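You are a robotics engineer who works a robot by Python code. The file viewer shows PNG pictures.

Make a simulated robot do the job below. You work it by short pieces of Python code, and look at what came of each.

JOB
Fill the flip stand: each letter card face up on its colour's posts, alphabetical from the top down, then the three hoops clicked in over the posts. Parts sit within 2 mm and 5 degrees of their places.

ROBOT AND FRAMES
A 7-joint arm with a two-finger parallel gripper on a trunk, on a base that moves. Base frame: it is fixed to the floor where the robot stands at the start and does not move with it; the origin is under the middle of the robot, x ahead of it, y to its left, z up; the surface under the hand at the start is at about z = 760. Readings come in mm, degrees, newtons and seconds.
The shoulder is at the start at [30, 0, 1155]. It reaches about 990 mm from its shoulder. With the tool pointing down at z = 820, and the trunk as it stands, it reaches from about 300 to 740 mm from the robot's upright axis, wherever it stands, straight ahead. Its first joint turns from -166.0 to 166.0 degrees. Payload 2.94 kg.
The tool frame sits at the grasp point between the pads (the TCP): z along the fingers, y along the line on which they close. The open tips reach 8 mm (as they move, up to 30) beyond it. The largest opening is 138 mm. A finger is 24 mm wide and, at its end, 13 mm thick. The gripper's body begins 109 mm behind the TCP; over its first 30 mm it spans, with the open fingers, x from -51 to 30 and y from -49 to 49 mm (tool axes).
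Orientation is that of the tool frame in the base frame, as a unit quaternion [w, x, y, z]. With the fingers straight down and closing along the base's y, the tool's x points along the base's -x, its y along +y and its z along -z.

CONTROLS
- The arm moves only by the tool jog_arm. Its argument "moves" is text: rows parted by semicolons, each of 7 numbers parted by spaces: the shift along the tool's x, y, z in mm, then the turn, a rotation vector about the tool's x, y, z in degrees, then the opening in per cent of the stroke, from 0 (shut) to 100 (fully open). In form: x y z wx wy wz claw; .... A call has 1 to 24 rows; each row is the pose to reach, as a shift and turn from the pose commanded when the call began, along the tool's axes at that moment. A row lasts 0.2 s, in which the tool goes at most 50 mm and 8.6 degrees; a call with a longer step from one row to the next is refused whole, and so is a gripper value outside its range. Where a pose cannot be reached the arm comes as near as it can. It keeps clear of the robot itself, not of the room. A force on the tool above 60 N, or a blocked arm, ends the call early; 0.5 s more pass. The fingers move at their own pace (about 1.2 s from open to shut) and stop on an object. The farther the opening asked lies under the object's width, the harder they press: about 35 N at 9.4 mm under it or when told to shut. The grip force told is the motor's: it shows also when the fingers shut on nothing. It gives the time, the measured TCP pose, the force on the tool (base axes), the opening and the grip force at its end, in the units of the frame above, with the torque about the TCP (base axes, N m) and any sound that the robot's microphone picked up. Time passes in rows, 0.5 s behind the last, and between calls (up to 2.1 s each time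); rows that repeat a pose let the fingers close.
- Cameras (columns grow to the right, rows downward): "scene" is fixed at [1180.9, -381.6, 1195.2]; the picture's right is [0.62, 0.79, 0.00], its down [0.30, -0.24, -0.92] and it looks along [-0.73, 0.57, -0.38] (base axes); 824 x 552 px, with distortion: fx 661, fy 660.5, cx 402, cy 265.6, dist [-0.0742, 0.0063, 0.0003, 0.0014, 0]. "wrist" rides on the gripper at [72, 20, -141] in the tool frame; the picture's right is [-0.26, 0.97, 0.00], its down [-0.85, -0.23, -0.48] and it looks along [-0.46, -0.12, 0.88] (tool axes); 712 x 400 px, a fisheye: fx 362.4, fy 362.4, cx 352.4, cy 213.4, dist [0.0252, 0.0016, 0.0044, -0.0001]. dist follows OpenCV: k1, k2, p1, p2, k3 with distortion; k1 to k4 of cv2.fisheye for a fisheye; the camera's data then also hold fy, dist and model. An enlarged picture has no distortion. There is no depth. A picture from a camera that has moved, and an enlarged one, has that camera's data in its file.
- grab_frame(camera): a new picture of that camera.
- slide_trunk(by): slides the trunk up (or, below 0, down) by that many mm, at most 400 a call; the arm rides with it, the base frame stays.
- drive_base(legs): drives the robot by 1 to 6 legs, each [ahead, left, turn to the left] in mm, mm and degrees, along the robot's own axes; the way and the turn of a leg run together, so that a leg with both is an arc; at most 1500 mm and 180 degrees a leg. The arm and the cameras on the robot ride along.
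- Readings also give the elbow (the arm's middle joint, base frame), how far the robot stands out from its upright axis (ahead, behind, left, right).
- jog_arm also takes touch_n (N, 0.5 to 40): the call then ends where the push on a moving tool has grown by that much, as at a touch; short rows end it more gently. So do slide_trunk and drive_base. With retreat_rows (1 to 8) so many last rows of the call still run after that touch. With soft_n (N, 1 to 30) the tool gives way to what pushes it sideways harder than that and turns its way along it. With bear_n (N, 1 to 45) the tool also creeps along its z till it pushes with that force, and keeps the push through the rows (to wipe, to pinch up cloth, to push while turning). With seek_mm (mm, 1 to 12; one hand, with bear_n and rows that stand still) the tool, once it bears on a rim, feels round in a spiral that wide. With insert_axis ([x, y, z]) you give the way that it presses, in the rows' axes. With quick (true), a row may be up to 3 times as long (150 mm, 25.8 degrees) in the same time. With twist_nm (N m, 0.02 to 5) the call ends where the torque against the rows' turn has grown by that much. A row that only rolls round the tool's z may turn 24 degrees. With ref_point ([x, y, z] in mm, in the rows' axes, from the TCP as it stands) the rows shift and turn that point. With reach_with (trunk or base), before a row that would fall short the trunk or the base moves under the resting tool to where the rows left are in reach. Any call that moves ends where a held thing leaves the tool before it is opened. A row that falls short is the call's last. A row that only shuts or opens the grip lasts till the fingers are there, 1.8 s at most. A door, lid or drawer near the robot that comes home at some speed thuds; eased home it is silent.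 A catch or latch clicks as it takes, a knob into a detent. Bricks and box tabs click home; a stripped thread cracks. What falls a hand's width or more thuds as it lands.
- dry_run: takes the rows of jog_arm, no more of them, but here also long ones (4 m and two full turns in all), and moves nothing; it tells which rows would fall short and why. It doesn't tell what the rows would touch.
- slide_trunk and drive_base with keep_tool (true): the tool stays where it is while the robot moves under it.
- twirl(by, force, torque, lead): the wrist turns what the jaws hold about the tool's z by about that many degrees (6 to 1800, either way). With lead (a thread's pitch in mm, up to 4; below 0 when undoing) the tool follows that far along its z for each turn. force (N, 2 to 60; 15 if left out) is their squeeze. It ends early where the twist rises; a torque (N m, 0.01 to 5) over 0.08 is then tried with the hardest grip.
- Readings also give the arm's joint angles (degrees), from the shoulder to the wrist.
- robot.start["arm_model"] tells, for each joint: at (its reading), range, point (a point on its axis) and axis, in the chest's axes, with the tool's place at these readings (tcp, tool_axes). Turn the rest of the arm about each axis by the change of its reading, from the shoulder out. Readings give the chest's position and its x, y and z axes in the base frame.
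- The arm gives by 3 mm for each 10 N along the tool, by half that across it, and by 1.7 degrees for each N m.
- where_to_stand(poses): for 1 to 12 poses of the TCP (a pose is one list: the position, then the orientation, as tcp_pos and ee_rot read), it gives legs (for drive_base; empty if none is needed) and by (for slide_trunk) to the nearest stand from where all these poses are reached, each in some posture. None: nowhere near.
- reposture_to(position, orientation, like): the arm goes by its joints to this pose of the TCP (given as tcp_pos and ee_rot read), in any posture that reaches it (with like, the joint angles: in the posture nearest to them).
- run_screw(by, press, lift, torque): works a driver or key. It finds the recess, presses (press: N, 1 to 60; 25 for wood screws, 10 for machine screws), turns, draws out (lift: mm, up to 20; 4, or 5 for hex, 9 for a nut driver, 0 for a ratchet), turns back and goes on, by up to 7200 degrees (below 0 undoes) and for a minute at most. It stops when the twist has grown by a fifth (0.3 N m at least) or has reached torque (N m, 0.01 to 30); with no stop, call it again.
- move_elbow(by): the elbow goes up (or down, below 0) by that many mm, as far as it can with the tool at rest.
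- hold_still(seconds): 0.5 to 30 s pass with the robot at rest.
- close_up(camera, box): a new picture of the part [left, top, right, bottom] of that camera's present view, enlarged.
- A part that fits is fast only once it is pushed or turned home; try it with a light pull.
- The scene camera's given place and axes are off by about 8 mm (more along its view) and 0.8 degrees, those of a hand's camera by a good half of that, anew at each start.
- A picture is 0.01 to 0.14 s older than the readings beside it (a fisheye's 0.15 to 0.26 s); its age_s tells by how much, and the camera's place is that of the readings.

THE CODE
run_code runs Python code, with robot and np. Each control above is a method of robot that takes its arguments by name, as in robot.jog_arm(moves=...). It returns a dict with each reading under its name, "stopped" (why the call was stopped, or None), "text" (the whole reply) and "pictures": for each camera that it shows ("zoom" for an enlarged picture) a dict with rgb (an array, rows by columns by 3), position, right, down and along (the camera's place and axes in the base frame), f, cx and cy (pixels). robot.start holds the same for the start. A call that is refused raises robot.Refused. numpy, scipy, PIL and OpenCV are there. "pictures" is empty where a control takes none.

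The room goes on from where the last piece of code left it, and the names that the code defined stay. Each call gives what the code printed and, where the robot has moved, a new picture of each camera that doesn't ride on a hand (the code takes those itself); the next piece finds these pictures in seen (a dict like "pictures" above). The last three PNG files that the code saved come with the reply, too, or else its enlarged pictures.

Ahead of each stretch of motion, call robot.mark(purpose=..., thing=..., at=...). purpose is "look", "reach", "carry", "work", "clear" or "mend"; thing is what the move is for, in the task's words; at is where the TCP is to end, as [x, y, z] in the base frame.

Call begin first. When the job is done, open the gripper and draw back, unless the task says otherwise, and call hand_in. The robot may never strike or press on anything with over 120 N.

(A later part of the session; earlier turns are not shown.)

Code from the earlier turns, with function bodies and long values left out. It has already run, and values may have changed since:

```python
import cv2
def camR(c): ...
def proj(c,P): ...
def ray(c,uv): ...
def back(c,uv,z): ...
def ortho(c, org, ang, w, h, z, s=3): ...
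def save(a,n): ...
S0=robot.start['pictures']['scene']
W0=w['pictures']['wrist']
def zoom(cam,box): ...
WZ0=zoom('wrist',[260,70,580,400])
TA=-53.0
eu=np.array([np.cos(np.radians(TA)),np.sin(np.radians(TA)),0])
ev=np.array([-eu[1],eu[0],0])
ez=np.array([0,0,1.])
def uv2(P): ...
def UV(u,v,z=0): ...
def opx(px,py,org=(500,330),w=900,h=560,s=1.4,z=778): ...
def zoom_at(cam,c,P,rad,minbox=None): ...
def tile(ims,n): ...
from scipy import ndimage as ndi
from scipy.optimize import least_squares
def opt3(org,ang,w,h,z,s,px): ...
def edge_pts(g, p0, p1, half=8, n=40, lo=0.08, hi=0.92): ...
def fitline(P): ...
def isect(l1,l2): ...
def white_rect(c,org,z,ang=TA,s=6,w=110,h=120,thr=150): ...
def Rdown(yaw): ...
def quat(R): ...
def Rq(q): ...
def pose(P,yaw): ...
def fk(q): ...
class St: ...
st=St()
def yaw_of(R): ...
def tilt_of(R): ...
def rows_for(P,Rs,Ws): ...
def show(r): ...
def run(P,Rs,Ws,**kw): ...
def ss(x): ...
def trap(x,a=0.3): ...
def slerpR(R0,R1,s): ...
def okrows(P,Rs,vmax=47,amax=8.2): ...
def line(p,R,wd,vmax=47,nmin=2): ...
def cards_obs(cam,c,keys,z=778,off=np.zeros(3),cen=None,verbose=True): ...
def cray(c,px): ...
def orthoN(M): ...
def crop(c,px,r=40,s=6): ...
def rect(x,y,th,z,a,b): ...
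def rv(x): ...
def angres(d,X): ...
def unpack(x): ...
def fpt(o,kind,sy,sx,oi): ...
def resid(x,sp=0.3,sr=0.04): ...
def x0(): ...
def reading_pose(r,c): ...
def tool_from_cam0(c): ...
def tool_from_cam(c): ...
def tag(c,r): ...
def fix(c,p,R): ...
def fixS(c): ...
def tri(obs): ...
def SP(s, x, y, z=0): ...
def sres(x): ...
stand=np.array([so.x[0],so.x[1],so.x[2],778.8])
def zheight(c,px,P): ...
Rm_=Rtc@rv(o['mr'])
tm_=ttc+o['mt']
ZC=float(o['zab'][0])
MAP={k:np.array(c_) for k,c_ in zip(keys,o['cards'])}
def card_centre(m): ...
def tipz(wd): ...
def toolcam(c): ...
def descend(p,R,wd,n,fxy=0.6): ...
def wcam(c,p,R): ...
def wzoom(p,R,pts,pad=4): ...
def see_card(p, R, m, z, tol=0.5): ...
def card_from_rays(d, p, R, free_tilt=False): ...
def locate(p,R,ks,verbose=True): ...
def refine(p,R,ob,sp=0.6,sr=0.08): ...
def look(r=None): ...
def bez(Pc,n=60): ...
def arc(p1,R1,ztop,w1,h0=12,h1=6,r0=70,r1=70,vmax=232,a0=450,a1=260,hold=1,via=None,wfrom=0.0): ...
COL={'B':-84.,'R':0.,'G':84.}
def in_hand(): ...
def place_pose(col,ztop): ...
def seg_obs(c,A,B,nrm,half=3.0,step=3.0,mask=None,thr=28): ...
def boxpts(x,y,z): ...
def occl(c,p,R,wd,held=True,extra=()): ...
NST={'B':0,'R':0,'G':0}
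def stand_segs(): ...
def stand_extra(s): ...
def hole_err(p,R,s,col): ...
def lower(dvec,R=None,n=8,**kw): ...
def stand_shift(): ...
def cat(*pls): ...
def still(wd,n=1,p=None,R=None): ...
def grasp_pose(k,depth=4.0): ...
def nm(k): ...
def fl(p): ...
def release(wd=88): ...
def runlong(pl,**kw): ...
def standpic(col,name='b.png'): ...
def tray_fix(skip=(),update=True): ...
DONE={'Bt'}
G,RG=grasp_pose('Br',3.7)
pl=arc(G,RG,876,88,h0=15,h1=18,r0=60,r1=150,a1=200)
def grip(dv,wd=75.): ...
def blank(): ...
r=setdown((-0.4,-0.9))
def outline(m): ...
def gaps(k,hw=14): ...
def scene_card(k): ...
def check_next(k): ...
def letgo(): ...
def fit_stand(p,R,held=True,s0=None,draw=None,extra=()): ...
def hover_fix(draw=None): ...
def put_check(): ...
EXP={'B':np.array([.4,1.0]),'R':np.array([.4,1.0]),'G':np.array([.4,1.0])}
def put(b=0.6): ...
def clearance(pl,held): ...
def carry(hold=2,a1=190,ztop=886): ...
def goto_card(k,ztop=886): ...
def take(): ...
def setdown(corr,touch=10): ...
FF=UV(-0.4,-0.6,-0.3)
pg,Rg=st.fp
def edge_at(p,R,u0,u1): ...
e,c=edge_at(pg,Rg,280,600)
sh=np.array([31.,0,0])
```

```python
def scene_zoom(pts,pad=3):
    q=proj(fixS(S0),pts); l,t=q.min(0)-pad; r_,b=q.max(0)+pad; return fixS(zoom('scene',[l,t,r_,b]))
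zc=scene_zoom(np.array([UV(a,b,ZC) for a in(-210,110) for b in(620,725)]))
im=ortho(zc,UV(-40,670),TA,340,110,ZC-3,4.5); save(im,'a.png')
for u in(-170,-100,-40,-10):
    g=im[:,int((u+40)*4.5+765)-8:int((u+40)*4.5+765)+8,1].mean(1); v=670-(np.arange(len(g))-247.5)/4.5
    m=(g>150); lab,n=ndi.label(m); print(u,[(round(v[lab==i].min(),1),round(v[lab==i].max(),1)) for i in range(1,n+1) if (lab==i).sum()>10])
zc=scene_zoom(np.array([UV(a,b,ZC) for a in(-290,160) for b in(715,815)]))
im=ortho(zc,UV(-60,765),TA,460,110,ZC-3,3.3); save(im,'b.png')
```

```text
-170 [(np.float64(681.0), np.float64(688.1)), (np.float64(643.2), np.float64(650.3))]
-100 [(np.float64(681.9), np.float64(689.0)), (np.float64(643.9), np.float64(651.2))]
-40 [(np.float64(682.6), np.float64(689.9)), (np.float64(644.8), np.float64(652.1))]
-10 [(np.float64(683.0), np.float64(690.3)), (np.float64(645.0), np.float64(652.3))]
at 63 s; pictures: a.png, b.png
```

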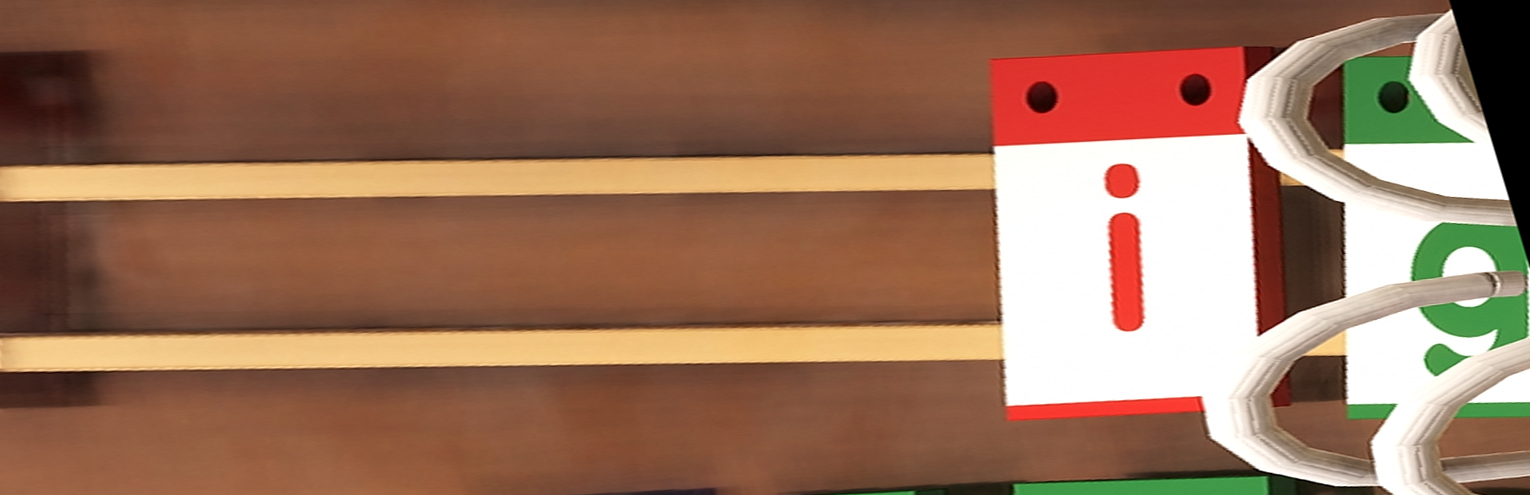

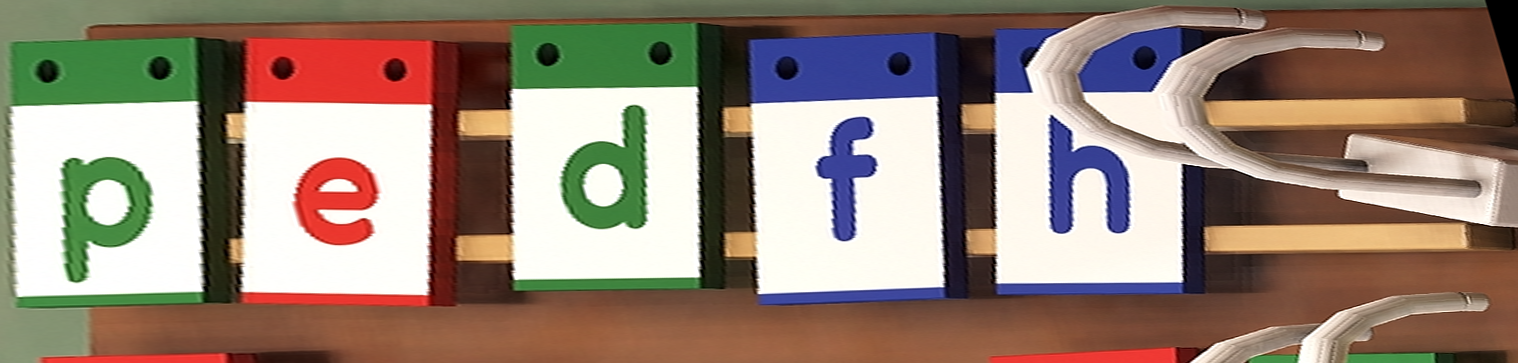

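```python
st.lean=np.eye(3); st.gw=80
def grasp_pose(k,depth=4.0):
    m=MAP[k]; G=card_centre(m)
    if st.grip=='L':
        G=G+st.xo*rv([0,0,m[2]])@eu; G[2]=ZC-depth+tipz(80); return G,Rdown(TA+m[2]-0.1)
    up=rv([0,0,m[2]])@ev; vr=667.7+.0125*(uv2(G)[0]+10)+98*round((uv2(G)[1]-670)/98)
    G=G+up*(vr-uv2(G)[1]); R=st.lean@Rdown(TA+90+m[2]); G[2]=ZC-depth
    return G-R[:,2]*tipz(56),R
st.xo=0
def in_hand():
    pg,Rg=look(); h=tipz(st.gw)-4; c0=pg+Rg[:,2]*h
    m=np.r_[uv2(c0-8*Rg[:,1]+st.xo*Rg[:,0]),yaw_of(Rg)-TA] if st.grip=='L' else np.r_[uv2(c0+3*Rg[:,0]),yaw_of(Rg)-TA-90]
    d=see_card(pg,Rg,m,c0[2],tol=1.2)
    x,e=card_from_rays(d,pg,Rg,True); c0=UV(x[0],x[1],x[3]); Rc=rv(x[4]*eu+x[5]*ev)@rv([0,0,x[2]])@np.array([eu,ev,ez]).T
    st.hp=(c0+8*Rc[:,1]-pg)@Rg; st.hR=Rg.T@Rc
    st.under=(c0[2]-3)-(pg+Rg[:,2]*(tipz(st.gw)+1.7))[2]+12*abs(Rg[2,0])
    print('in hand',st.hp,'ang %.2f'%(x[2]-m[2]),'tilt',x[4:],'fit',round(e,2),'tips under %.1f'%st.under)
def place_pose(col,ztop):
    Rc=rv([0,0,stand[2]])@np.array([eu,ev,ez]).T
    R=Rc@st.hR.T
    if np.allclose(st.lean,np.eye(3)): R=Rdown(yaw_of(R))
    hole=st.hp+31*st.hR[:,1]
    tgt=SP(stand,COL[col],0); tgt[2]=ztop
    return tgt-R@hole,R
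def setdown(corr,touch=10):
    col=st.k[0]; gap=max(st.under,0)+(0.0 if NST[col] else 0.3)
    dz=st.above-0.7*(st.tr[2]-0.3)-gap
    print('down',round(dz,1),'gap',round(gap,1),'corr',np.round(corr,2))
    r=lower(np.r_[UV(*corr)[:2],-dz],R=rv([0,0,-st.ye*(abs(st.ye)>.6)])@st.R,n=8,touch_n=touch)
    hover_fix(); return r
def letgo():
    release(st.gw+8); NST[st.k[0]]+=1; DONE.add(st.k); return put_check()
def goto_card(k,grip_='L',ztop=886,xo=0,lean=None,force_hover=False):
    ok=check_next(k); g=gaps(k); st.k=k; st.grip=grip_; st.gw=80 if grip_=='L' else 56; st.xo=xo; st.lean=np.eye(3) if lean is None else lean
    G,RG=grasp_pose(k,3.9)
    direct=ok and g.min()>=19.5 and grip_=='L' and not force_hover
    wd=(88 if g.min()>=19.5 else float(np.clip(80+(g.min()-13)*1.25,82.5,85))) if grip_=='L' else 64; st.direct=direct
    for r1 in (150,120,90,70,50,30,15,5):
        pl=arc(G+FF+(0 if direct else 11*ez),RG,ztop,wd,h0=25,h1=18 if direct else 6,r0=60,r1=r1,a1=170,hold=1 if direct else 2,wfrom=.2)
        if clearance(pl,False)>=15: break
    else: raise Exception('clearance')
    print('rows',len(pl[0]),'r1',r1,'clear %.0f'%clearance(pl,False),'direct',direct,'open',wd)
    robot.mark(purpose='reach',thing=nm(k),at=fl(G))
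    runlong(pl); pp,RR=tray_fix(); st.pp,st.RR=pp,RR
    print('grasp point in tool',(grasp_pose(k,3.9)[0]-pp)@RR)
def take():
    k=st.k; G,RG=grasp_pose(k,3.9); d=G-st.pp
    if st.direct:
        d[2]=0; grip(d*.8,st.gw-5)
    else:
        d[2]=0.75*(G[2]-0.5-st.p[2])+0.25*d[2]
        pl=descend(st.p+d,st.R,st.w,4,.5); r=run(*pl,touch_n=5)
        if r['stopped']: raise Exception('touch')
        grip(np.zeros(3),st.gw-5)
    pp,RR=tray_fix(skip=[k]); in_hand()
    assert st.gw-3<st.r['width']<st.gw+1 and st.r['finger_force']>10 and 0.3<st.under<5.5
FF=UV(-0.6,-0.8,-0.4)
goto_card('Ri','W'); save(st.img['rgb'],'a.png')
```

```text
Ri scene-map None gaps [14.15 16.78]
rows 19 r1 120 clear 17 direct False open 64
t 66.7 uv [ 47.08 667.47] z 814.0 yaw 39.88 tilt [0.25 0.04] | cmd err [ 0.53 -0.14  0.54] | F [0.2, -0.5, -0.5] w 64.5 ff 0.1 stop None
seen ['Ri', 'Gd', 'Bh'] corr [0.38 0.15] [-0.44  0.01  0.04 -0.02] true-cmd [ 1.39 -0.4 ] -0.31 yaw err -0.03
grasp point in tool [-1.25  0.76 10.29]
at 67 s; pictures: scene, a.png
```

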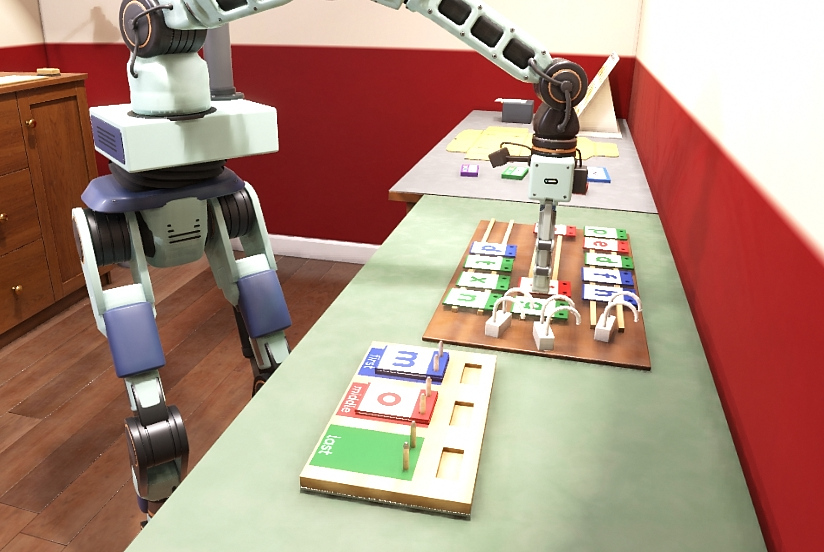

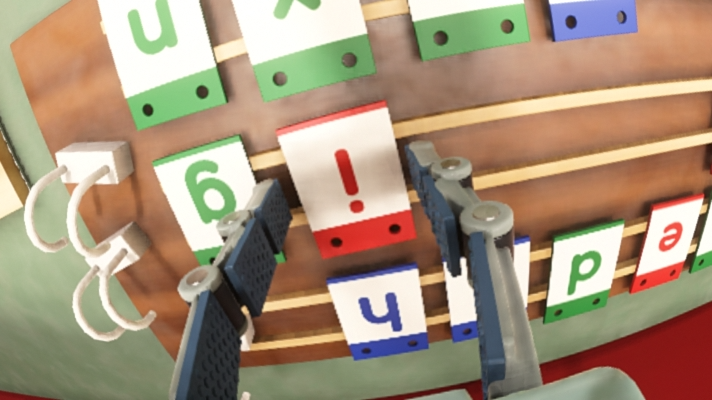

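```python
HZ1=wcam(zoom('wrist',[15,125,175,350]),st.pp,st.RR); save(HZ1['rgb'],'c.png')
take(); E=carry(); standpic('R'); save(st.img['rgb'],'a.png')
```

```text
t 67.9 uv [ 48.46 670.31] z 802.2 yaw 39.88 tilt [ 0.11 -0.03] | cmd err [ 2.7   1.49 -0.36] | F [0.3, -0.3, -0.1] w 64.5 ff 0.1 stop None
t 69.1 uv [ 48.46 670.31] z 802.1 yaw 39.88 tilt [ 0.11 -0.03] | cmd err [ 2.7   1.49 -0.46] | F [0.9, 0.5, -0.2] w 55.9 ff 13.4 stop None
seen ['Ri', 'Gd', 'Bh'] corr [-1.12 -0.65] [ 0.66  0.01 -0.03 -0.02] true-cmd [1.23 0.81] -0.02 yaw err 0.01
in hand [-3.94  0.02 24.09] ang 0.03 tilt [-0.05  0.02] fit 0.14 tips under 2.8
rows 17 r0 90 clear 17
t 72.6 uv [422.39 539.92] z 842.1 yaw 39.88 tilt [ 0.11 -0.03] | cmd err [ 0.4   1.46 -0.78] | F [-1.1, 0.4, 0.8] w 55.9 ff 13.5 stop None
in hand [-4.02 -0.   24.31] ang 0.06 tilt [0.12 0.02] fit 0.46 tips under 2.5
stand [421.37 571.07   3.23 778.13] [-0.03 -0.04] n 153 75 of 232 mad 0.03
holes-posts [-0.03  3.61] dz 6.63 above stack 30.63 yaw -0.30 true-cmd [0.11 4.14] -0.19
at 73 s; pictures: scene, c.png, b.png, a.png
```

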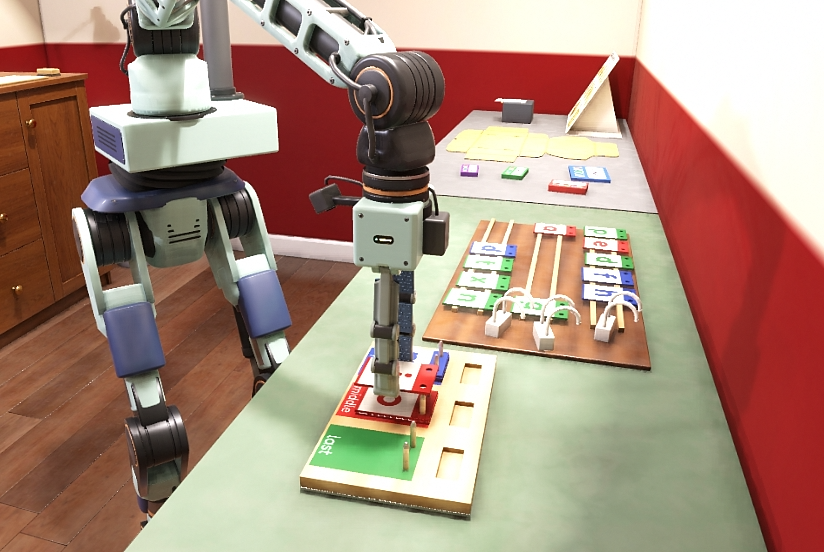

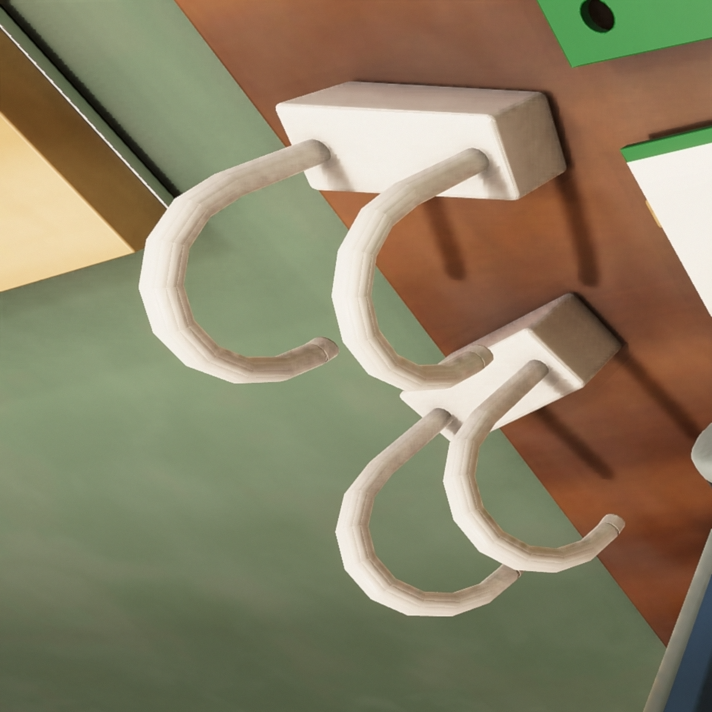

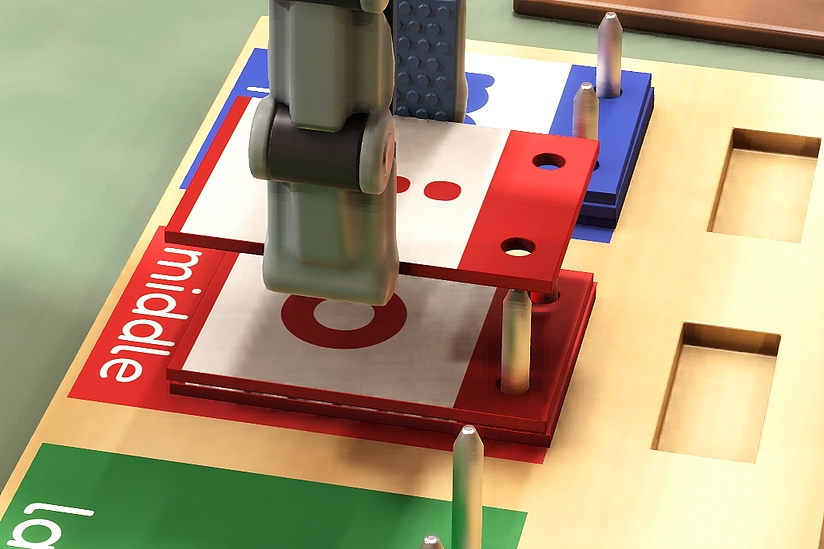

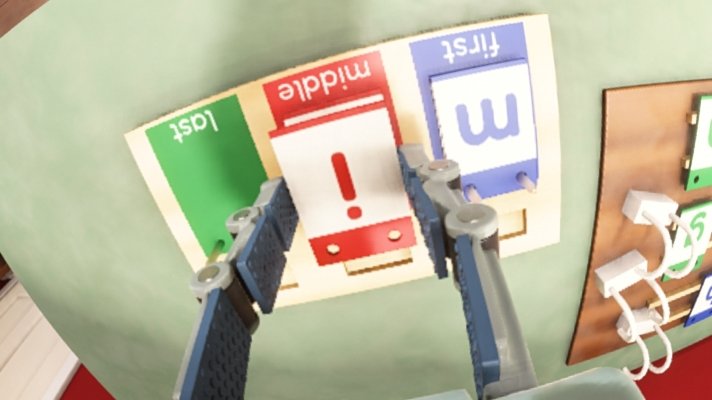

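```python
def rest(t=0.5):
    st.r=robot.hold_still(seconds=t); show(st.r)
print(st.img['age_s']); rest(); E=hover_fix('a.png'); standpic('R')
HZ2=wcam(zoom('wrist',[580,180,712,390]),*st.fp); HZ2s=st.s.copy(); save(HZ2['rgb'],'c.png')
```

```text
0.216
t 73.1 uv [422.39 539.92] z 842.2 yaw 39.88 tilt [ 0.11 -0.03] | cmd err [ 0.4   1.46 -0.68] | F [-0.5, -0.8, 0.2] w 55.9 ff 13.3 stop None
in hand [-4.04 -0.04 24.46] ang 0.04 tilt [ 0.14 -0.03] fit 0.48 tips under 2.4
stand [421.12 571.07   3.24 778.37] [-0.03 -0.05] n 153 73 of 232 mad 0.02
holes-posts [0.3  3.62] dz 6.35 above stack 30.35 yaw -0.34 true-cmd [0.39 4.13] -0.33
at 73 s; pictures: scene, a.png, b.png, c.png
```

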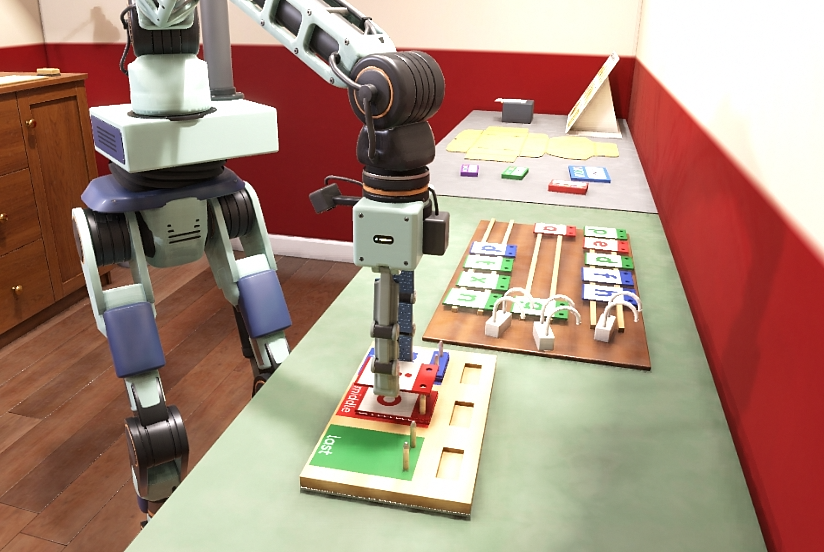

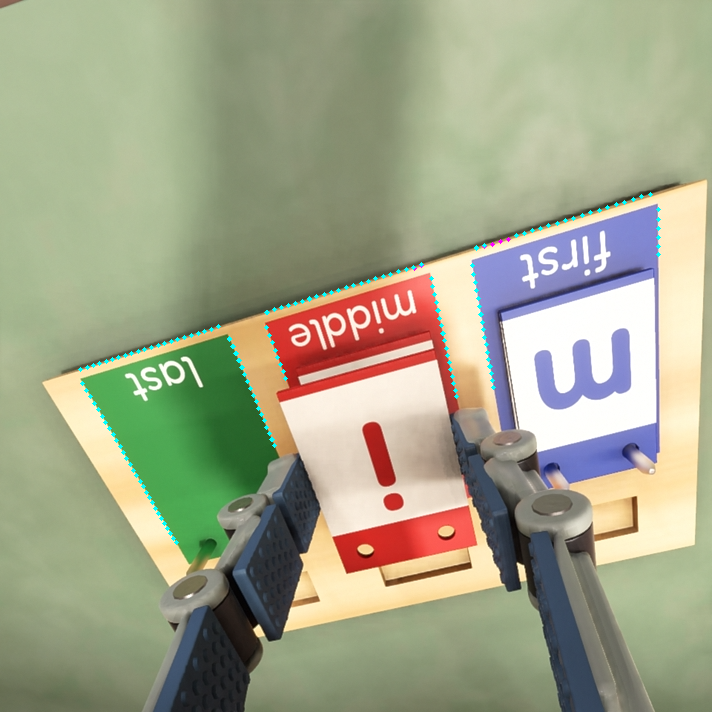

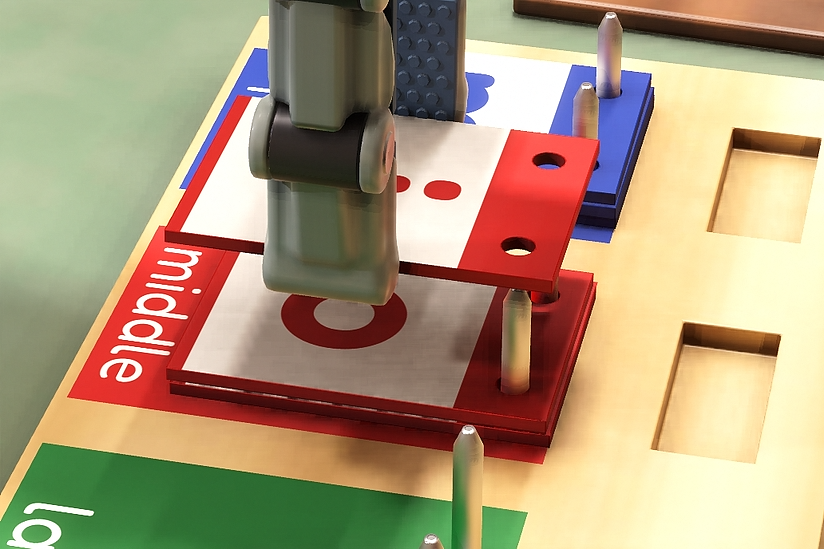

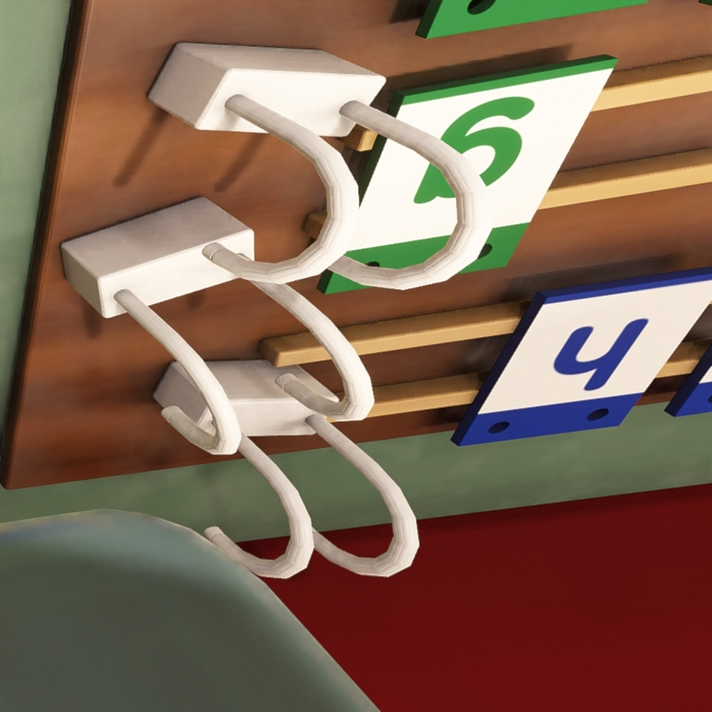

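```python
_seg_old=seg_obs
def seg_col(c,A,B,nrm,wv,half=3.0,step=3.0,mask=None,thr=35):
    # nrm points out of the field; wv weights give a value that drops at the field's edge
    L=np.linalg.norm(B-A); ts=np.arange(-half,half+1e-6,.1); out=[]
    a=np.arange(2.5,L-2.4,step)/L; Q=A+a[:,None]*(B-A); q=proj(c,Q[:,None,:]+ts[None,:,None]*nrm); H,Wd=c['rgb'].shape[:2]
    V=cv2.remap(c['rgb'].astype(np.float32),q[...,0].astype(np.float32),q[...,1].astype(np.float32),cv2.INTER_LINEAR)
    for i in range(len(Q)):
        qq=q[i]
        if qq.min()<2 or qq[:,0].max()>Wd-3 or qq[:,1].max()>H-3: continue
        if mask is not None and mask[qq[:,1].astype(int),qq[:,0].astype(int)].any(): continue
        s=-(V[i]@wv); gr=ndi.gaussian_filter1d(s,2,order=1); j=gr.argmax()
        if j<8 or j>len(ts)-9: continue
        if s[j+8]-s[j-8]<thr: continue
        dv=V[i][j+8]-V[i][j-8]; g2=ndi.gaussian_filter1d(V[i]@dv,2,order=1)[j-7:j+8]; wt=np.maximum(g2-.3*g2.max(),0)
        out.append(Q[i]+(wt@ts[j-7:j+8]/wt.sum())*nrm)
    return np.array(out).reshape(-1,3)
WV={-84:np.array([-1,0,1.]),0:np.array([1,-1.,0]),84:np.array([-1,1.,0])}
def fit_stand(p,R,held=True,s0=None,draw=None,extra=()):
    s=np.array(stand if s0 is None else s0,float)
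    cs=[wzoom(p,R,np.array([SP(s,X+a,b) for a in(-40,40) for b in(-96,14)])) for X in(-84,0,84) if (lambda q:(q[:,1].max()>30)&(q[:,1].min()<370)&(q[:,0].max()>30)&(q[:,0].min()<680))(proj(wcam(W0,p,R),np.array([SP(s,X+a,b) for a in(-34,34) for b in(-91,9)])))]
    cp=p+R@tm_; tl=np.zeros(2)
    mks=[occl(c,p,R,st.r['width'],held,stand_extra(s)+list(extra)) for c in cs]
    for half in (4.5,3.0,2.0):
        O=[]
        for c,mk in zip(cs,mks):
            c['right'],c['down'],c['along']=(R@Rm_).T
            for i,(a,b) in enumerate(stand_segs()):
                X=(-84,0,84)[i//4]; A,B=SP(s,*a),SP(s,*b); n=np.cross(ez,B-A); n/=np.linalg.norm(n)
                if n@(A-SP(s,X,-40))<0: n=-n
                for P in seg_col(c,A,B,n,WV[X],half,mask=mk): O.append(np.r_[P,0 if a[0]==b[0] else 1,a[0] if a[0]==b[0] else a[1]])
        O=np.array(O); D=O[:,:3]-cp; x=np.r_[s,0,0]
        def f(x):
            Dd=D@rv(x[4]*eu+x[5]*ev).T
            Q=uv2(cp+Dd*((x[3]-cp[2])/Dd[:,2])[:,None])-x[:2]; c_,s_=np.cos(np.radians(x[2])),np.sin(np.radians(x[2]))
            return (np.where(O[:,3]==0,c_*Q[:,0]+s_*Q[:,1],-s_*Q[:,0]+c_*Q[:,1])-O[:,4])
        for sc in (2,1,.5,.25,.12,.12):
            wt=1/np.sqrt(1+(f(x)/sc)**2)
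            x=least_squares(lambda y: np.r_[wt*f(y)/.25,(y[4:6]+tl)/.2,(y[3]-stand[3])/2],x,method='lm').x
        s=x[:4].copy(); tl+=x[4:]; R=rv(x[4]*eu+x[5]*ev)@R; p=cp-R@tm_
    rr=f(x); good=np.abs(rr)<.3; n0,n1=good[O[:,3]==0].sum(),good[O[:,3]==1].sum()
    print('stand',s,tl,'n',n0,n1,'of',len(O),'mad %.2f'%np.median(np.abs(rr)))
    if draw:
        c=wzoom(p,R,O[:,:3],20); im=c['rgb'].copy()
        for q,g in zip(proj(c,O[:,:3]),good): cv2.circle(im,(int(round(q[0])),int(round(q[1]))),2,(0,255,255) if g else (255,0,255),-1)
        save(im,draw)
    assert n0>=25 and n1>=12 and good.mean()>.8,'bad stand fit'
    st.fp=(p,R)
    return s
def scene_hole(col):
    # near (right-hand) hole of the held card against its post, seen by the scene camera: offset across the view
    z=stand[3]+30+st.E[2]+3; Pp=SP(stand,COL[col]+17,0); Pp[2]=z
    zc=scene_zoom(Pp+boxpts((-14,14),(-14,14),(0,))); im=ortho(zc,Pp,TA,20,15,z,10).astype(float)
    ref=np.median(im.reshape(-1,3),0); m=np.linalg.norm(im-ref,axis=2)>35; m=ndi.binary_fill_holes(ndi.binary_closing(m,iterations=4))
    lab,n=ndi.label(m); best=None
    for i in range(1,n+1):
        yy,xx=np.nonzero(lab==i); h=(yy.max()-yy.min()+1)/10
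        if 6<h<8.3: best=np.array([((xx.max()+xx.min())/2-100)/10,-((yy.max()+yy.min())/2-75)/10])
    print('scene hole-post',best)
E=hover_fix('a.png'); scene_hole('R')
```

```text
in hand [-4.04 -0.04 24.45] ang 0.04 tilt [ 0.13 -0.03] fit 0.48 tips under 2.4
stand [420.94 574.63   3.21 778.38] [-0.01 -0.05] n 153 84 of 237 mad 0.02
holes-posts [0.47 0.11] dz 6.38 above stack 30.38 yaw -0.31 true-cmd [0.56 0.62] -0.32
scene hole-post [-0.25 -0.3 ]
at 73 s; pictures: a.png
```

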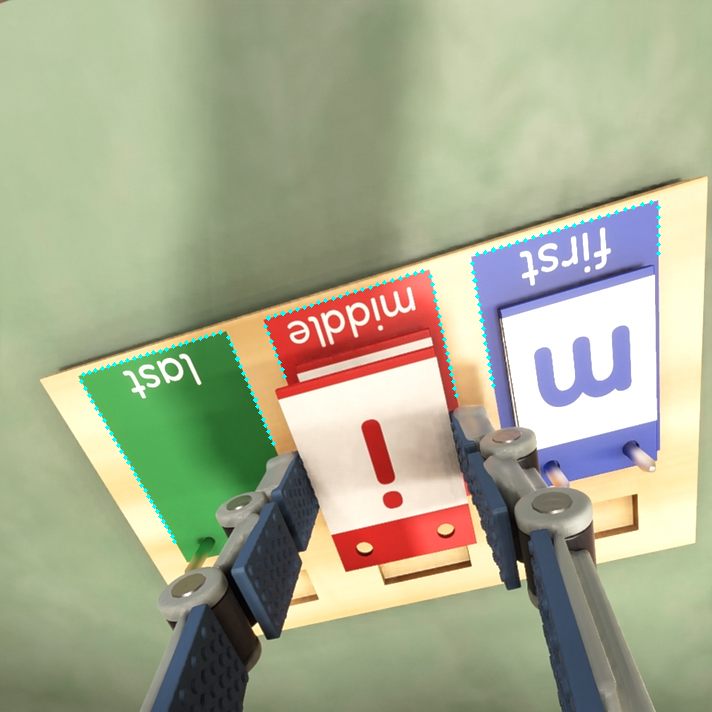

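```python
put(); standpic('R')
st.k='Bh'; st.grip='L'; st.gw=80; st.xo=0
G,RG=grasp_pose('Bh',3.9); DV=np.array([36.,66.,0])
for r1 in (150,120,90,70,50,30,15,5):
    pl=arc(G-DV+35*ez,RG,886,88,h0=25,h1=0.1,r0=60,r1=r1,a1=220,hold=0,wfrom=.2)
    if clearance(pl,False)>=15: break
print(r1,len(pl[0]),clearance(pl,False))
robot.mark(purpose='reach',thing=nm('Bh'),at=fl(G))
runlong(pl); before=st.r
r=robot.drive_base(legs=[[36.0,66.0,0.0]]); print(r['text']); st.r=r
print('moved',np.array(r['tcp_pos'])-before['tcp_pos'],yaw_of(Rq(r['ee_rot']))-yaw_of(Rq(before['ee_rot'])))
```

```text
down 28.4 gap 2.4 corr [-0.42 -0.21]
t 75.1 uv [422.47 539.36] z 814.5 yaw 39.88 tilt [ 0.11 -0.03] | cmd err [0.9  1.11 0.05] | F [-0.9, -0.1, -0.7] w 55.9 ff 13.5 stop None
in hand [-3.97  0.04 24.18] ang 0.06 tilt [-0.04  0.07] fit 0.24 tips under 2.7
stand [421.29 574.23   3.21 776.61] [ 0.04 -0.09] n 131 83 of 214 mad 0.01
holes-posts [-0.2  -0.55] dz -19.27 above stack 4.73 yaw -0.28 true-cmd [0.41 0.25] 2.26
above now 3.0
t 75.6 uv [422.55 539.3 ] z 814.4 yaw 39.88 tilt [ 0.11 -0.03] | cmd err [ 0.98  1.05 -0.05] | F [-0.1, 0.5, -0.1] w 64.5 ff 0.0 stop None
stand [420.34 574.18   3.2  778.39] [ 0.04 -0.06] n 129 85 of 214 mad 0.02
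card not measured
Traceback (most recent call last):
  File "code48", line 2, in <module>
    put(); standpic('R')
    ~~~^^
  File "code36", line 9, in put
    if not letgo(): standpic(col); raise Exception('check card')
                                   ^^^^^^^^^^^^^^^^^^^^^^^^^^^^^
Exception: check card
at 76 s; pictures: scene, b.png
```

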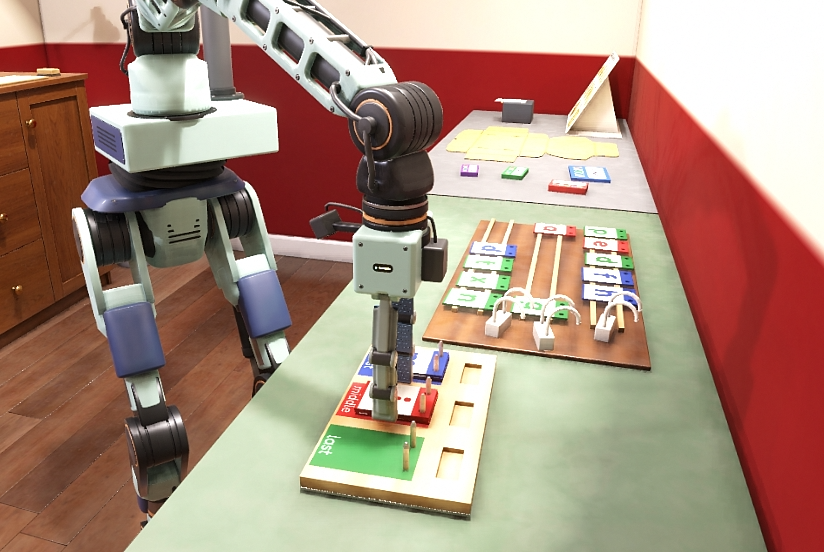

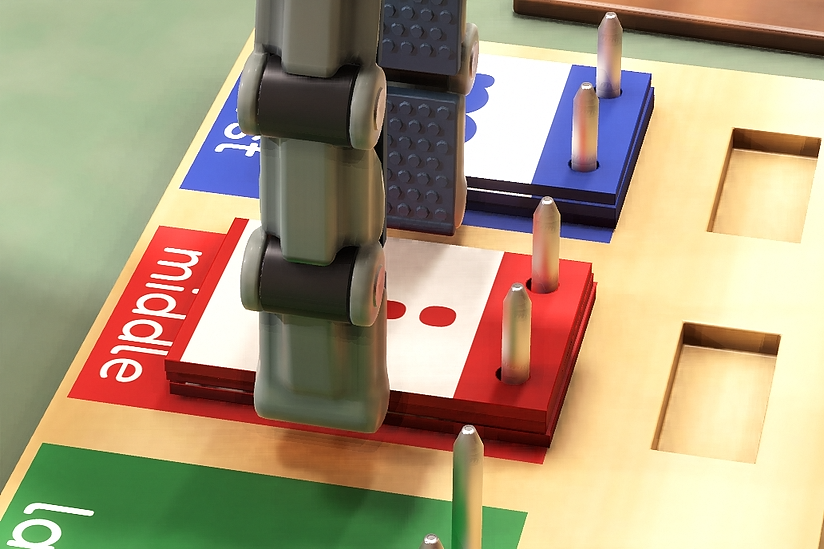

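```python
st.k='Bh'; st.grip='L'; st.gw=80; st.xo=0
G,RG=grasp_pose('Bh',3.9); DV=np.array([36.,66.,0])
for r1 in (150,120,90,70,50,30,15,5):
    pl=arc(G-DV+35*ez,RG,886,88,h0=25,h1=0.1,r0=60,r1=r1,a1=220,hold=0,wfrom=.2)
    if clearance(pl,False)>=15: break
print(r1,len(pl[0]),clearance(pl,False))
robot.mark(purpose='reach',thing=nm('Bh'),at=fl(G))
runlong(pl); before=st.r
r=robot.drive_base(legs=[[36.0,66.0,0.0]]); print(r['text']); st.r=r
print('moved',np.array(r['tcp_pos'])-before['tcp_pos'],yaw_of(Rq(r['ee_rot']))-yaw_of(Rq(before['ee_rot'])))
standpic('R')
```

```text
5 17 0.0
t 79.4 uv [ 78.28 703.56] z 834.4 yaw -52.72 tilt [-0.15  0.05] | cmd err [ 0.44  1.4  -0.68] | F [0.0, 0.8, -0.3] w 88.4 ff 0.0 stop None
time: 80.9
tcp_pos: [644.4, 426.8, 834.7]
ee_rot: [-0.001, 0.444, 0.896, 0.001]
wrist_force: [0.1, -0.8, 0.0]
wrist_torque: [0.0, 0.05, -0.01]
width: 87.7
finger_force: 0.1
joint angles: [-26.4, 73.0, 15.1, 44.2, -15.9, 64.3, 90.6]
elbow: [379.5, 230.3, 1228.3]
trunk travel left (down, up): [-376.0, 78.0]
robot x, y, heading: [35.6, 68.0, -0.0]
stands out: [666.0, 283.0, 452.0, 283.0]
chest position: [35.3, 65.6, 1155.9]
chest axes: [[1.0, 0.0, -0.0002], [0.0, 1.0, 0.0], [0.0002, 0.0, 1.0]]
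moved [35.4 65.9  0.3] 0.0
at 81 s; pictures: scene, b.png
```

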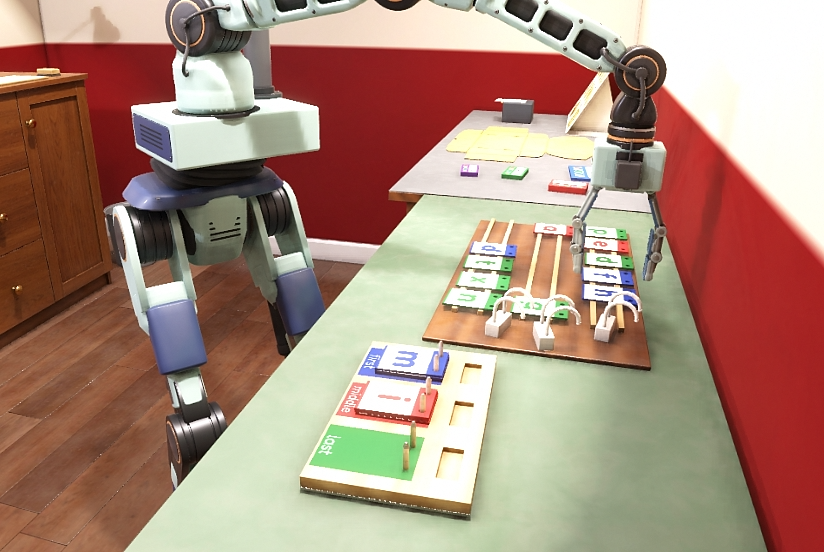

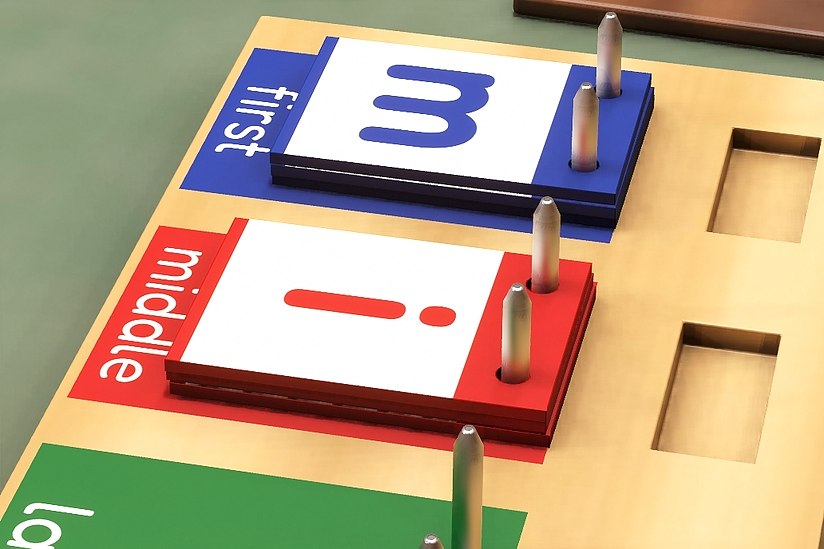

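```python
st.p=st.p+np.array([35.0,65.8,0.3])
print('table-side margin', 363.5-283-uv2(np.array(r['chest position']))[1])
pp,RR=tray_fix(); st.pp,st.RR=pp,RR; print((grasp_pose('Bh',3.9)[0]-pp)@RR); save(st.img['rgb'],'a.png')
def take():
    k=st.k; G,RG=grasp_pose(k,3.9); d=G-st.pp
    if st.direct:
        d[2]=0; grip(d*.8,st.gw-5)
    else:
        d[2]=0.75*(G[2]-0.5-st.p[2])+0.25*d[2]
        free=st.grip=='L' and gaps(k).min()>19.5
        pl=descend(st.p+d,st.R,st.w,5 if d[2]<-20 else 4,.5); r=run(*pl) if free else run(*pl,touch_n=5)
        if r['stopped']: raise Exception('touch')
        grip(np.zeros(3),st.gw-5)
    pp,RR=tray_fix(skip=[k]); in_hand()
    assert st.gw-3<st.r['width']<st.gw+1 and st.r['finger_force']>10 and 0.3<st.under<5.5
st.direct=False; take()
E=carry(); scene_hole('B'); standpic('B')
```

```text
table-side margin 12.829100976556191
seen ['Gt', 'Gx', 'Bh'] corr [-0.43 -0.38] [ 1.59 -0.05  0.01 -0.08] true-cmd [0.43 1.19] 1.04 yaw err 0.00
[-0.06 -0.28 36.34]
t 82.1 uv [ 48.85 772.19] z 800.0 yaw -52.72 tilt [-0.15  0.05] | cmd err [2.49 2.74 0.55] | F [0.7, 0.2, 0.5] w 87.7 ff 0.1 stop None
t 83.1 uv [ 47.79 772.11] z 799.5 yaw -52.72 tilt [-0.15  0.05] | cmd err [1.43 2.67 0.05] | F [0.1, 0.7, 0.4] w 80.0 ff 13.6 stop None
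seen ['Gx', 'Gn', 'Bh'] corr [-0.13 -0.82] [ 0.53 -0.06  0.01 -0.05] true-cmd [1.32 2.04] 0.58 yaw err -0.01
   Bh moved [ 0.43  0.96 -0.18] z 0.25
in hand [ 0.55  0.08 20.73] ang 0.12 tilt [1.11 0.17] fit 0.03 tips under 3.2
rows 16 r0 120 clear 16
t 86.4 uv [338.59 540.71] z 838.1 yaw -50.16 tilt [ 0.21 -0.15] | cmd err [ 0.08  3.09 -0.85] | F [-0.3, -0.2, 0.0] w 80.0 ff 13.5 stop None
in hand [ 0.54  0.07 20.74] ang 0.13 tilt [ 0.81 -0.19] fit 0.02 tips under 3.3
stand [420.65 573.99   3.22 777.87] [-0.06  0.03] n 131 110 of 241 mad 0.02
holes-posts [-0.07  1.67] dz 6.85 above stack 27.85 yaw -0.26 true-cmd [0.06 2.52] 0.04
scene hole-post [0.25 1.7 ]
at 86 s; pictures: scene, a.png, b.png
```

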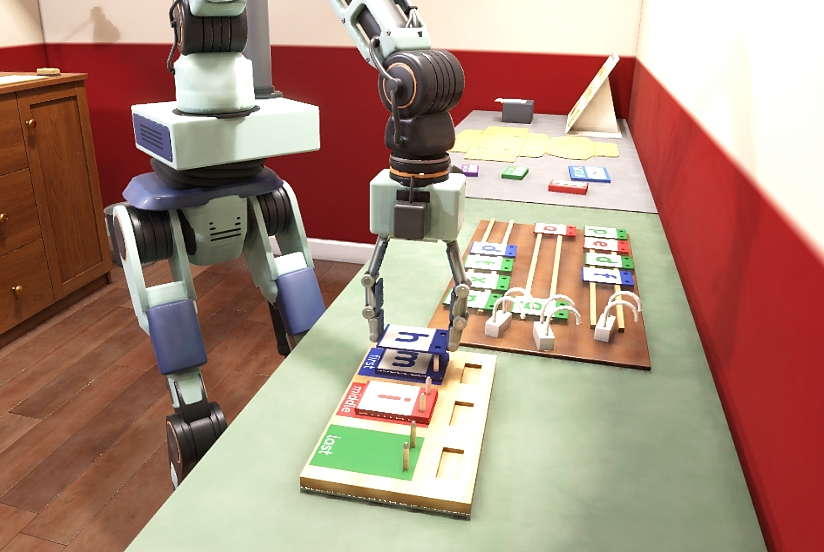

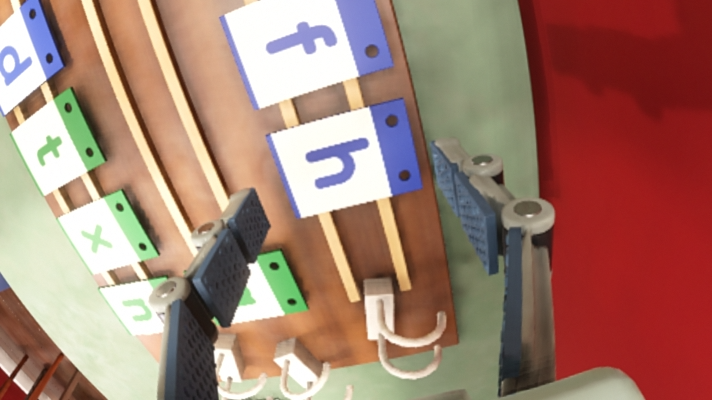

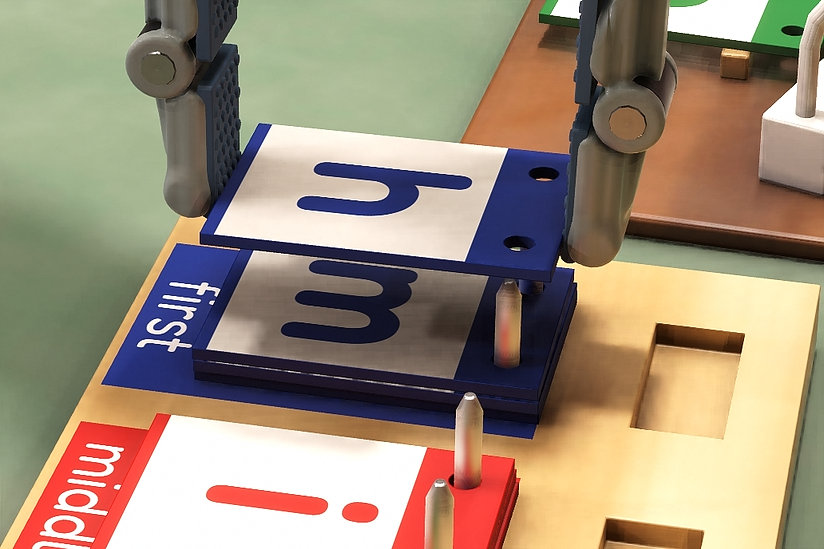

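```python
for c_ in EXP: EXP[c_]=np.array([.4,1.8])
def put(b=0.5):
    col=st.k[0]; E2=uv2(st.E); assert np.abs(E2).max()<3.5
    corr=-E2+b*(uv2(st.tr)-EXP[col])
    r=setdown(corr); now=st.above+st.s[3]-(stand[3]-.5); print('above now %.1f'%now)
    ok=(not r['stopped']) and now<5.2 and np.abs(uv2(st.E)).max()<1.3
    EXP[col]=.6*EXP[col]+.4*uv2(st.tr)
    if not ok: standpic(col); raise Exception('check set-down')
    if not letgo(): standpic(col); raise Exception('check card')
put(); standpic('B','a.png')
FF=UV(-0.6,-1.4,-0.3)
goto_card('Bf'); take(); E=carry(); scene_hole('B'); standpic('B')
```

```text
down 24.8 gap 3.3 corr [-0.1  -1.31]
t 88.3 uv [338.18 538.01] z 813.7 yaw -49.65 tilt [-0.01  0.26] | cmd err [-0.22  1.71 -0.47] | F [1.0, -0.7, -0.2] w 80.0 ff 13.8 stop None
in hand [ 0.56  0.07 20.77] ang 0.12 tilt [1.31 0.07] fit 0.04 tips under 3.1
stand [419.79 573.99   3.21 777.16] [-0.01 -0.1 ] n 193 112 of 305 mad 0.02
holes-posts [ 0.44 -0.02] dz -16.77 above stack 4.23 yaw 0.21 true-cmd [0.97 1.93] 0.92
above now 3.1
t 88.9 uv [338.24 538.09] z 813.8 yaw -49.65 tilt [-0.01  0.26] | cmd err [-0.16  1.79 -0.37] | F [-0.2, 0.0, 0.6] w 88.2 ff 0.1 stop None
stand [420.64 574.36   3.2  778.77] [-0.03 -0.15] n 197 115 of 312 mad 0.02
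Bh vs place [-0.09 -0.43] ang 0.20 top 11.96 (want 12) tilt [ 0.07 -0.04]
Bf scene-map [ 0.3   0.   -0.07] gaps [99 99]
rows 18 r1 150 clear 22 direct True open 88
t 92.8 uv [-26.46 767.46] z 801.3 yaw -50.57 tilt [-0.05  0.1 ] | cmd err [0.26 0.38 1.52] | F [-0.1, 0.1, 0.2] w 88.2 ff 0.0 stop None
seen ['Gt', 'Gx', 'Bf'] corr [0.17 0.85] [ 0.1  -0.05  0.01 -0.06] true-cmd [0.92 1.17] 1.16 yaw err 0.24
grasp point in tool [0.31 0.24 0.86]
t 93.7 uv [-25.69 769.14] z 800.5 yaw -50.57 tilt [-0.05  0.1 ] | cmd err [1.28 1.88 0.72] | F [0.3, -0.4, 0.4] w 79.8 ff 14.4 stop None
seen ['Gt', 'Gx', 'Bf'] corr [0.13 0.03] [ 0.12 -0.05 -0.03 -0.05] true-cmd [1.42 1.66] 1.21 yaw err 0.23
   Bf moved [-0.24  0.48  0.18] z 0.16
in hand [ 0.79  0.07 22.33] ang -0.03 tilt [-0.41  0.11] fit 0.04 tips under 1.8
rows 18 r0 150 clear 23
t 97.4 uv [338.95 539.69] z 840.7 yaw -49.65 tilt [ 0.05 -0.1 ] | cmd err [ 0.41  2.76 -0.68] | F [0.1, -0.1, 0.0] w 79.8 ff 14.3 stop None
in hand [ 0.78  0.09 22.25] ang -0.02 tilt [-0.66 -0.08] fit 0.03 tips under 1.9
stand [420.78 574.46   3.14 778.45] [-0.06  0.02] n 130 109 of 239 mad 0.02
holes-posts [-0.06  0.34] dz 6.36 above stack 24.36 yaw 0.16 true-cmd [0.51 1.94] -0.58
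scene hole-post [0.2 0.5]
at 97 s; pictures: scene, a.png, b.png
```

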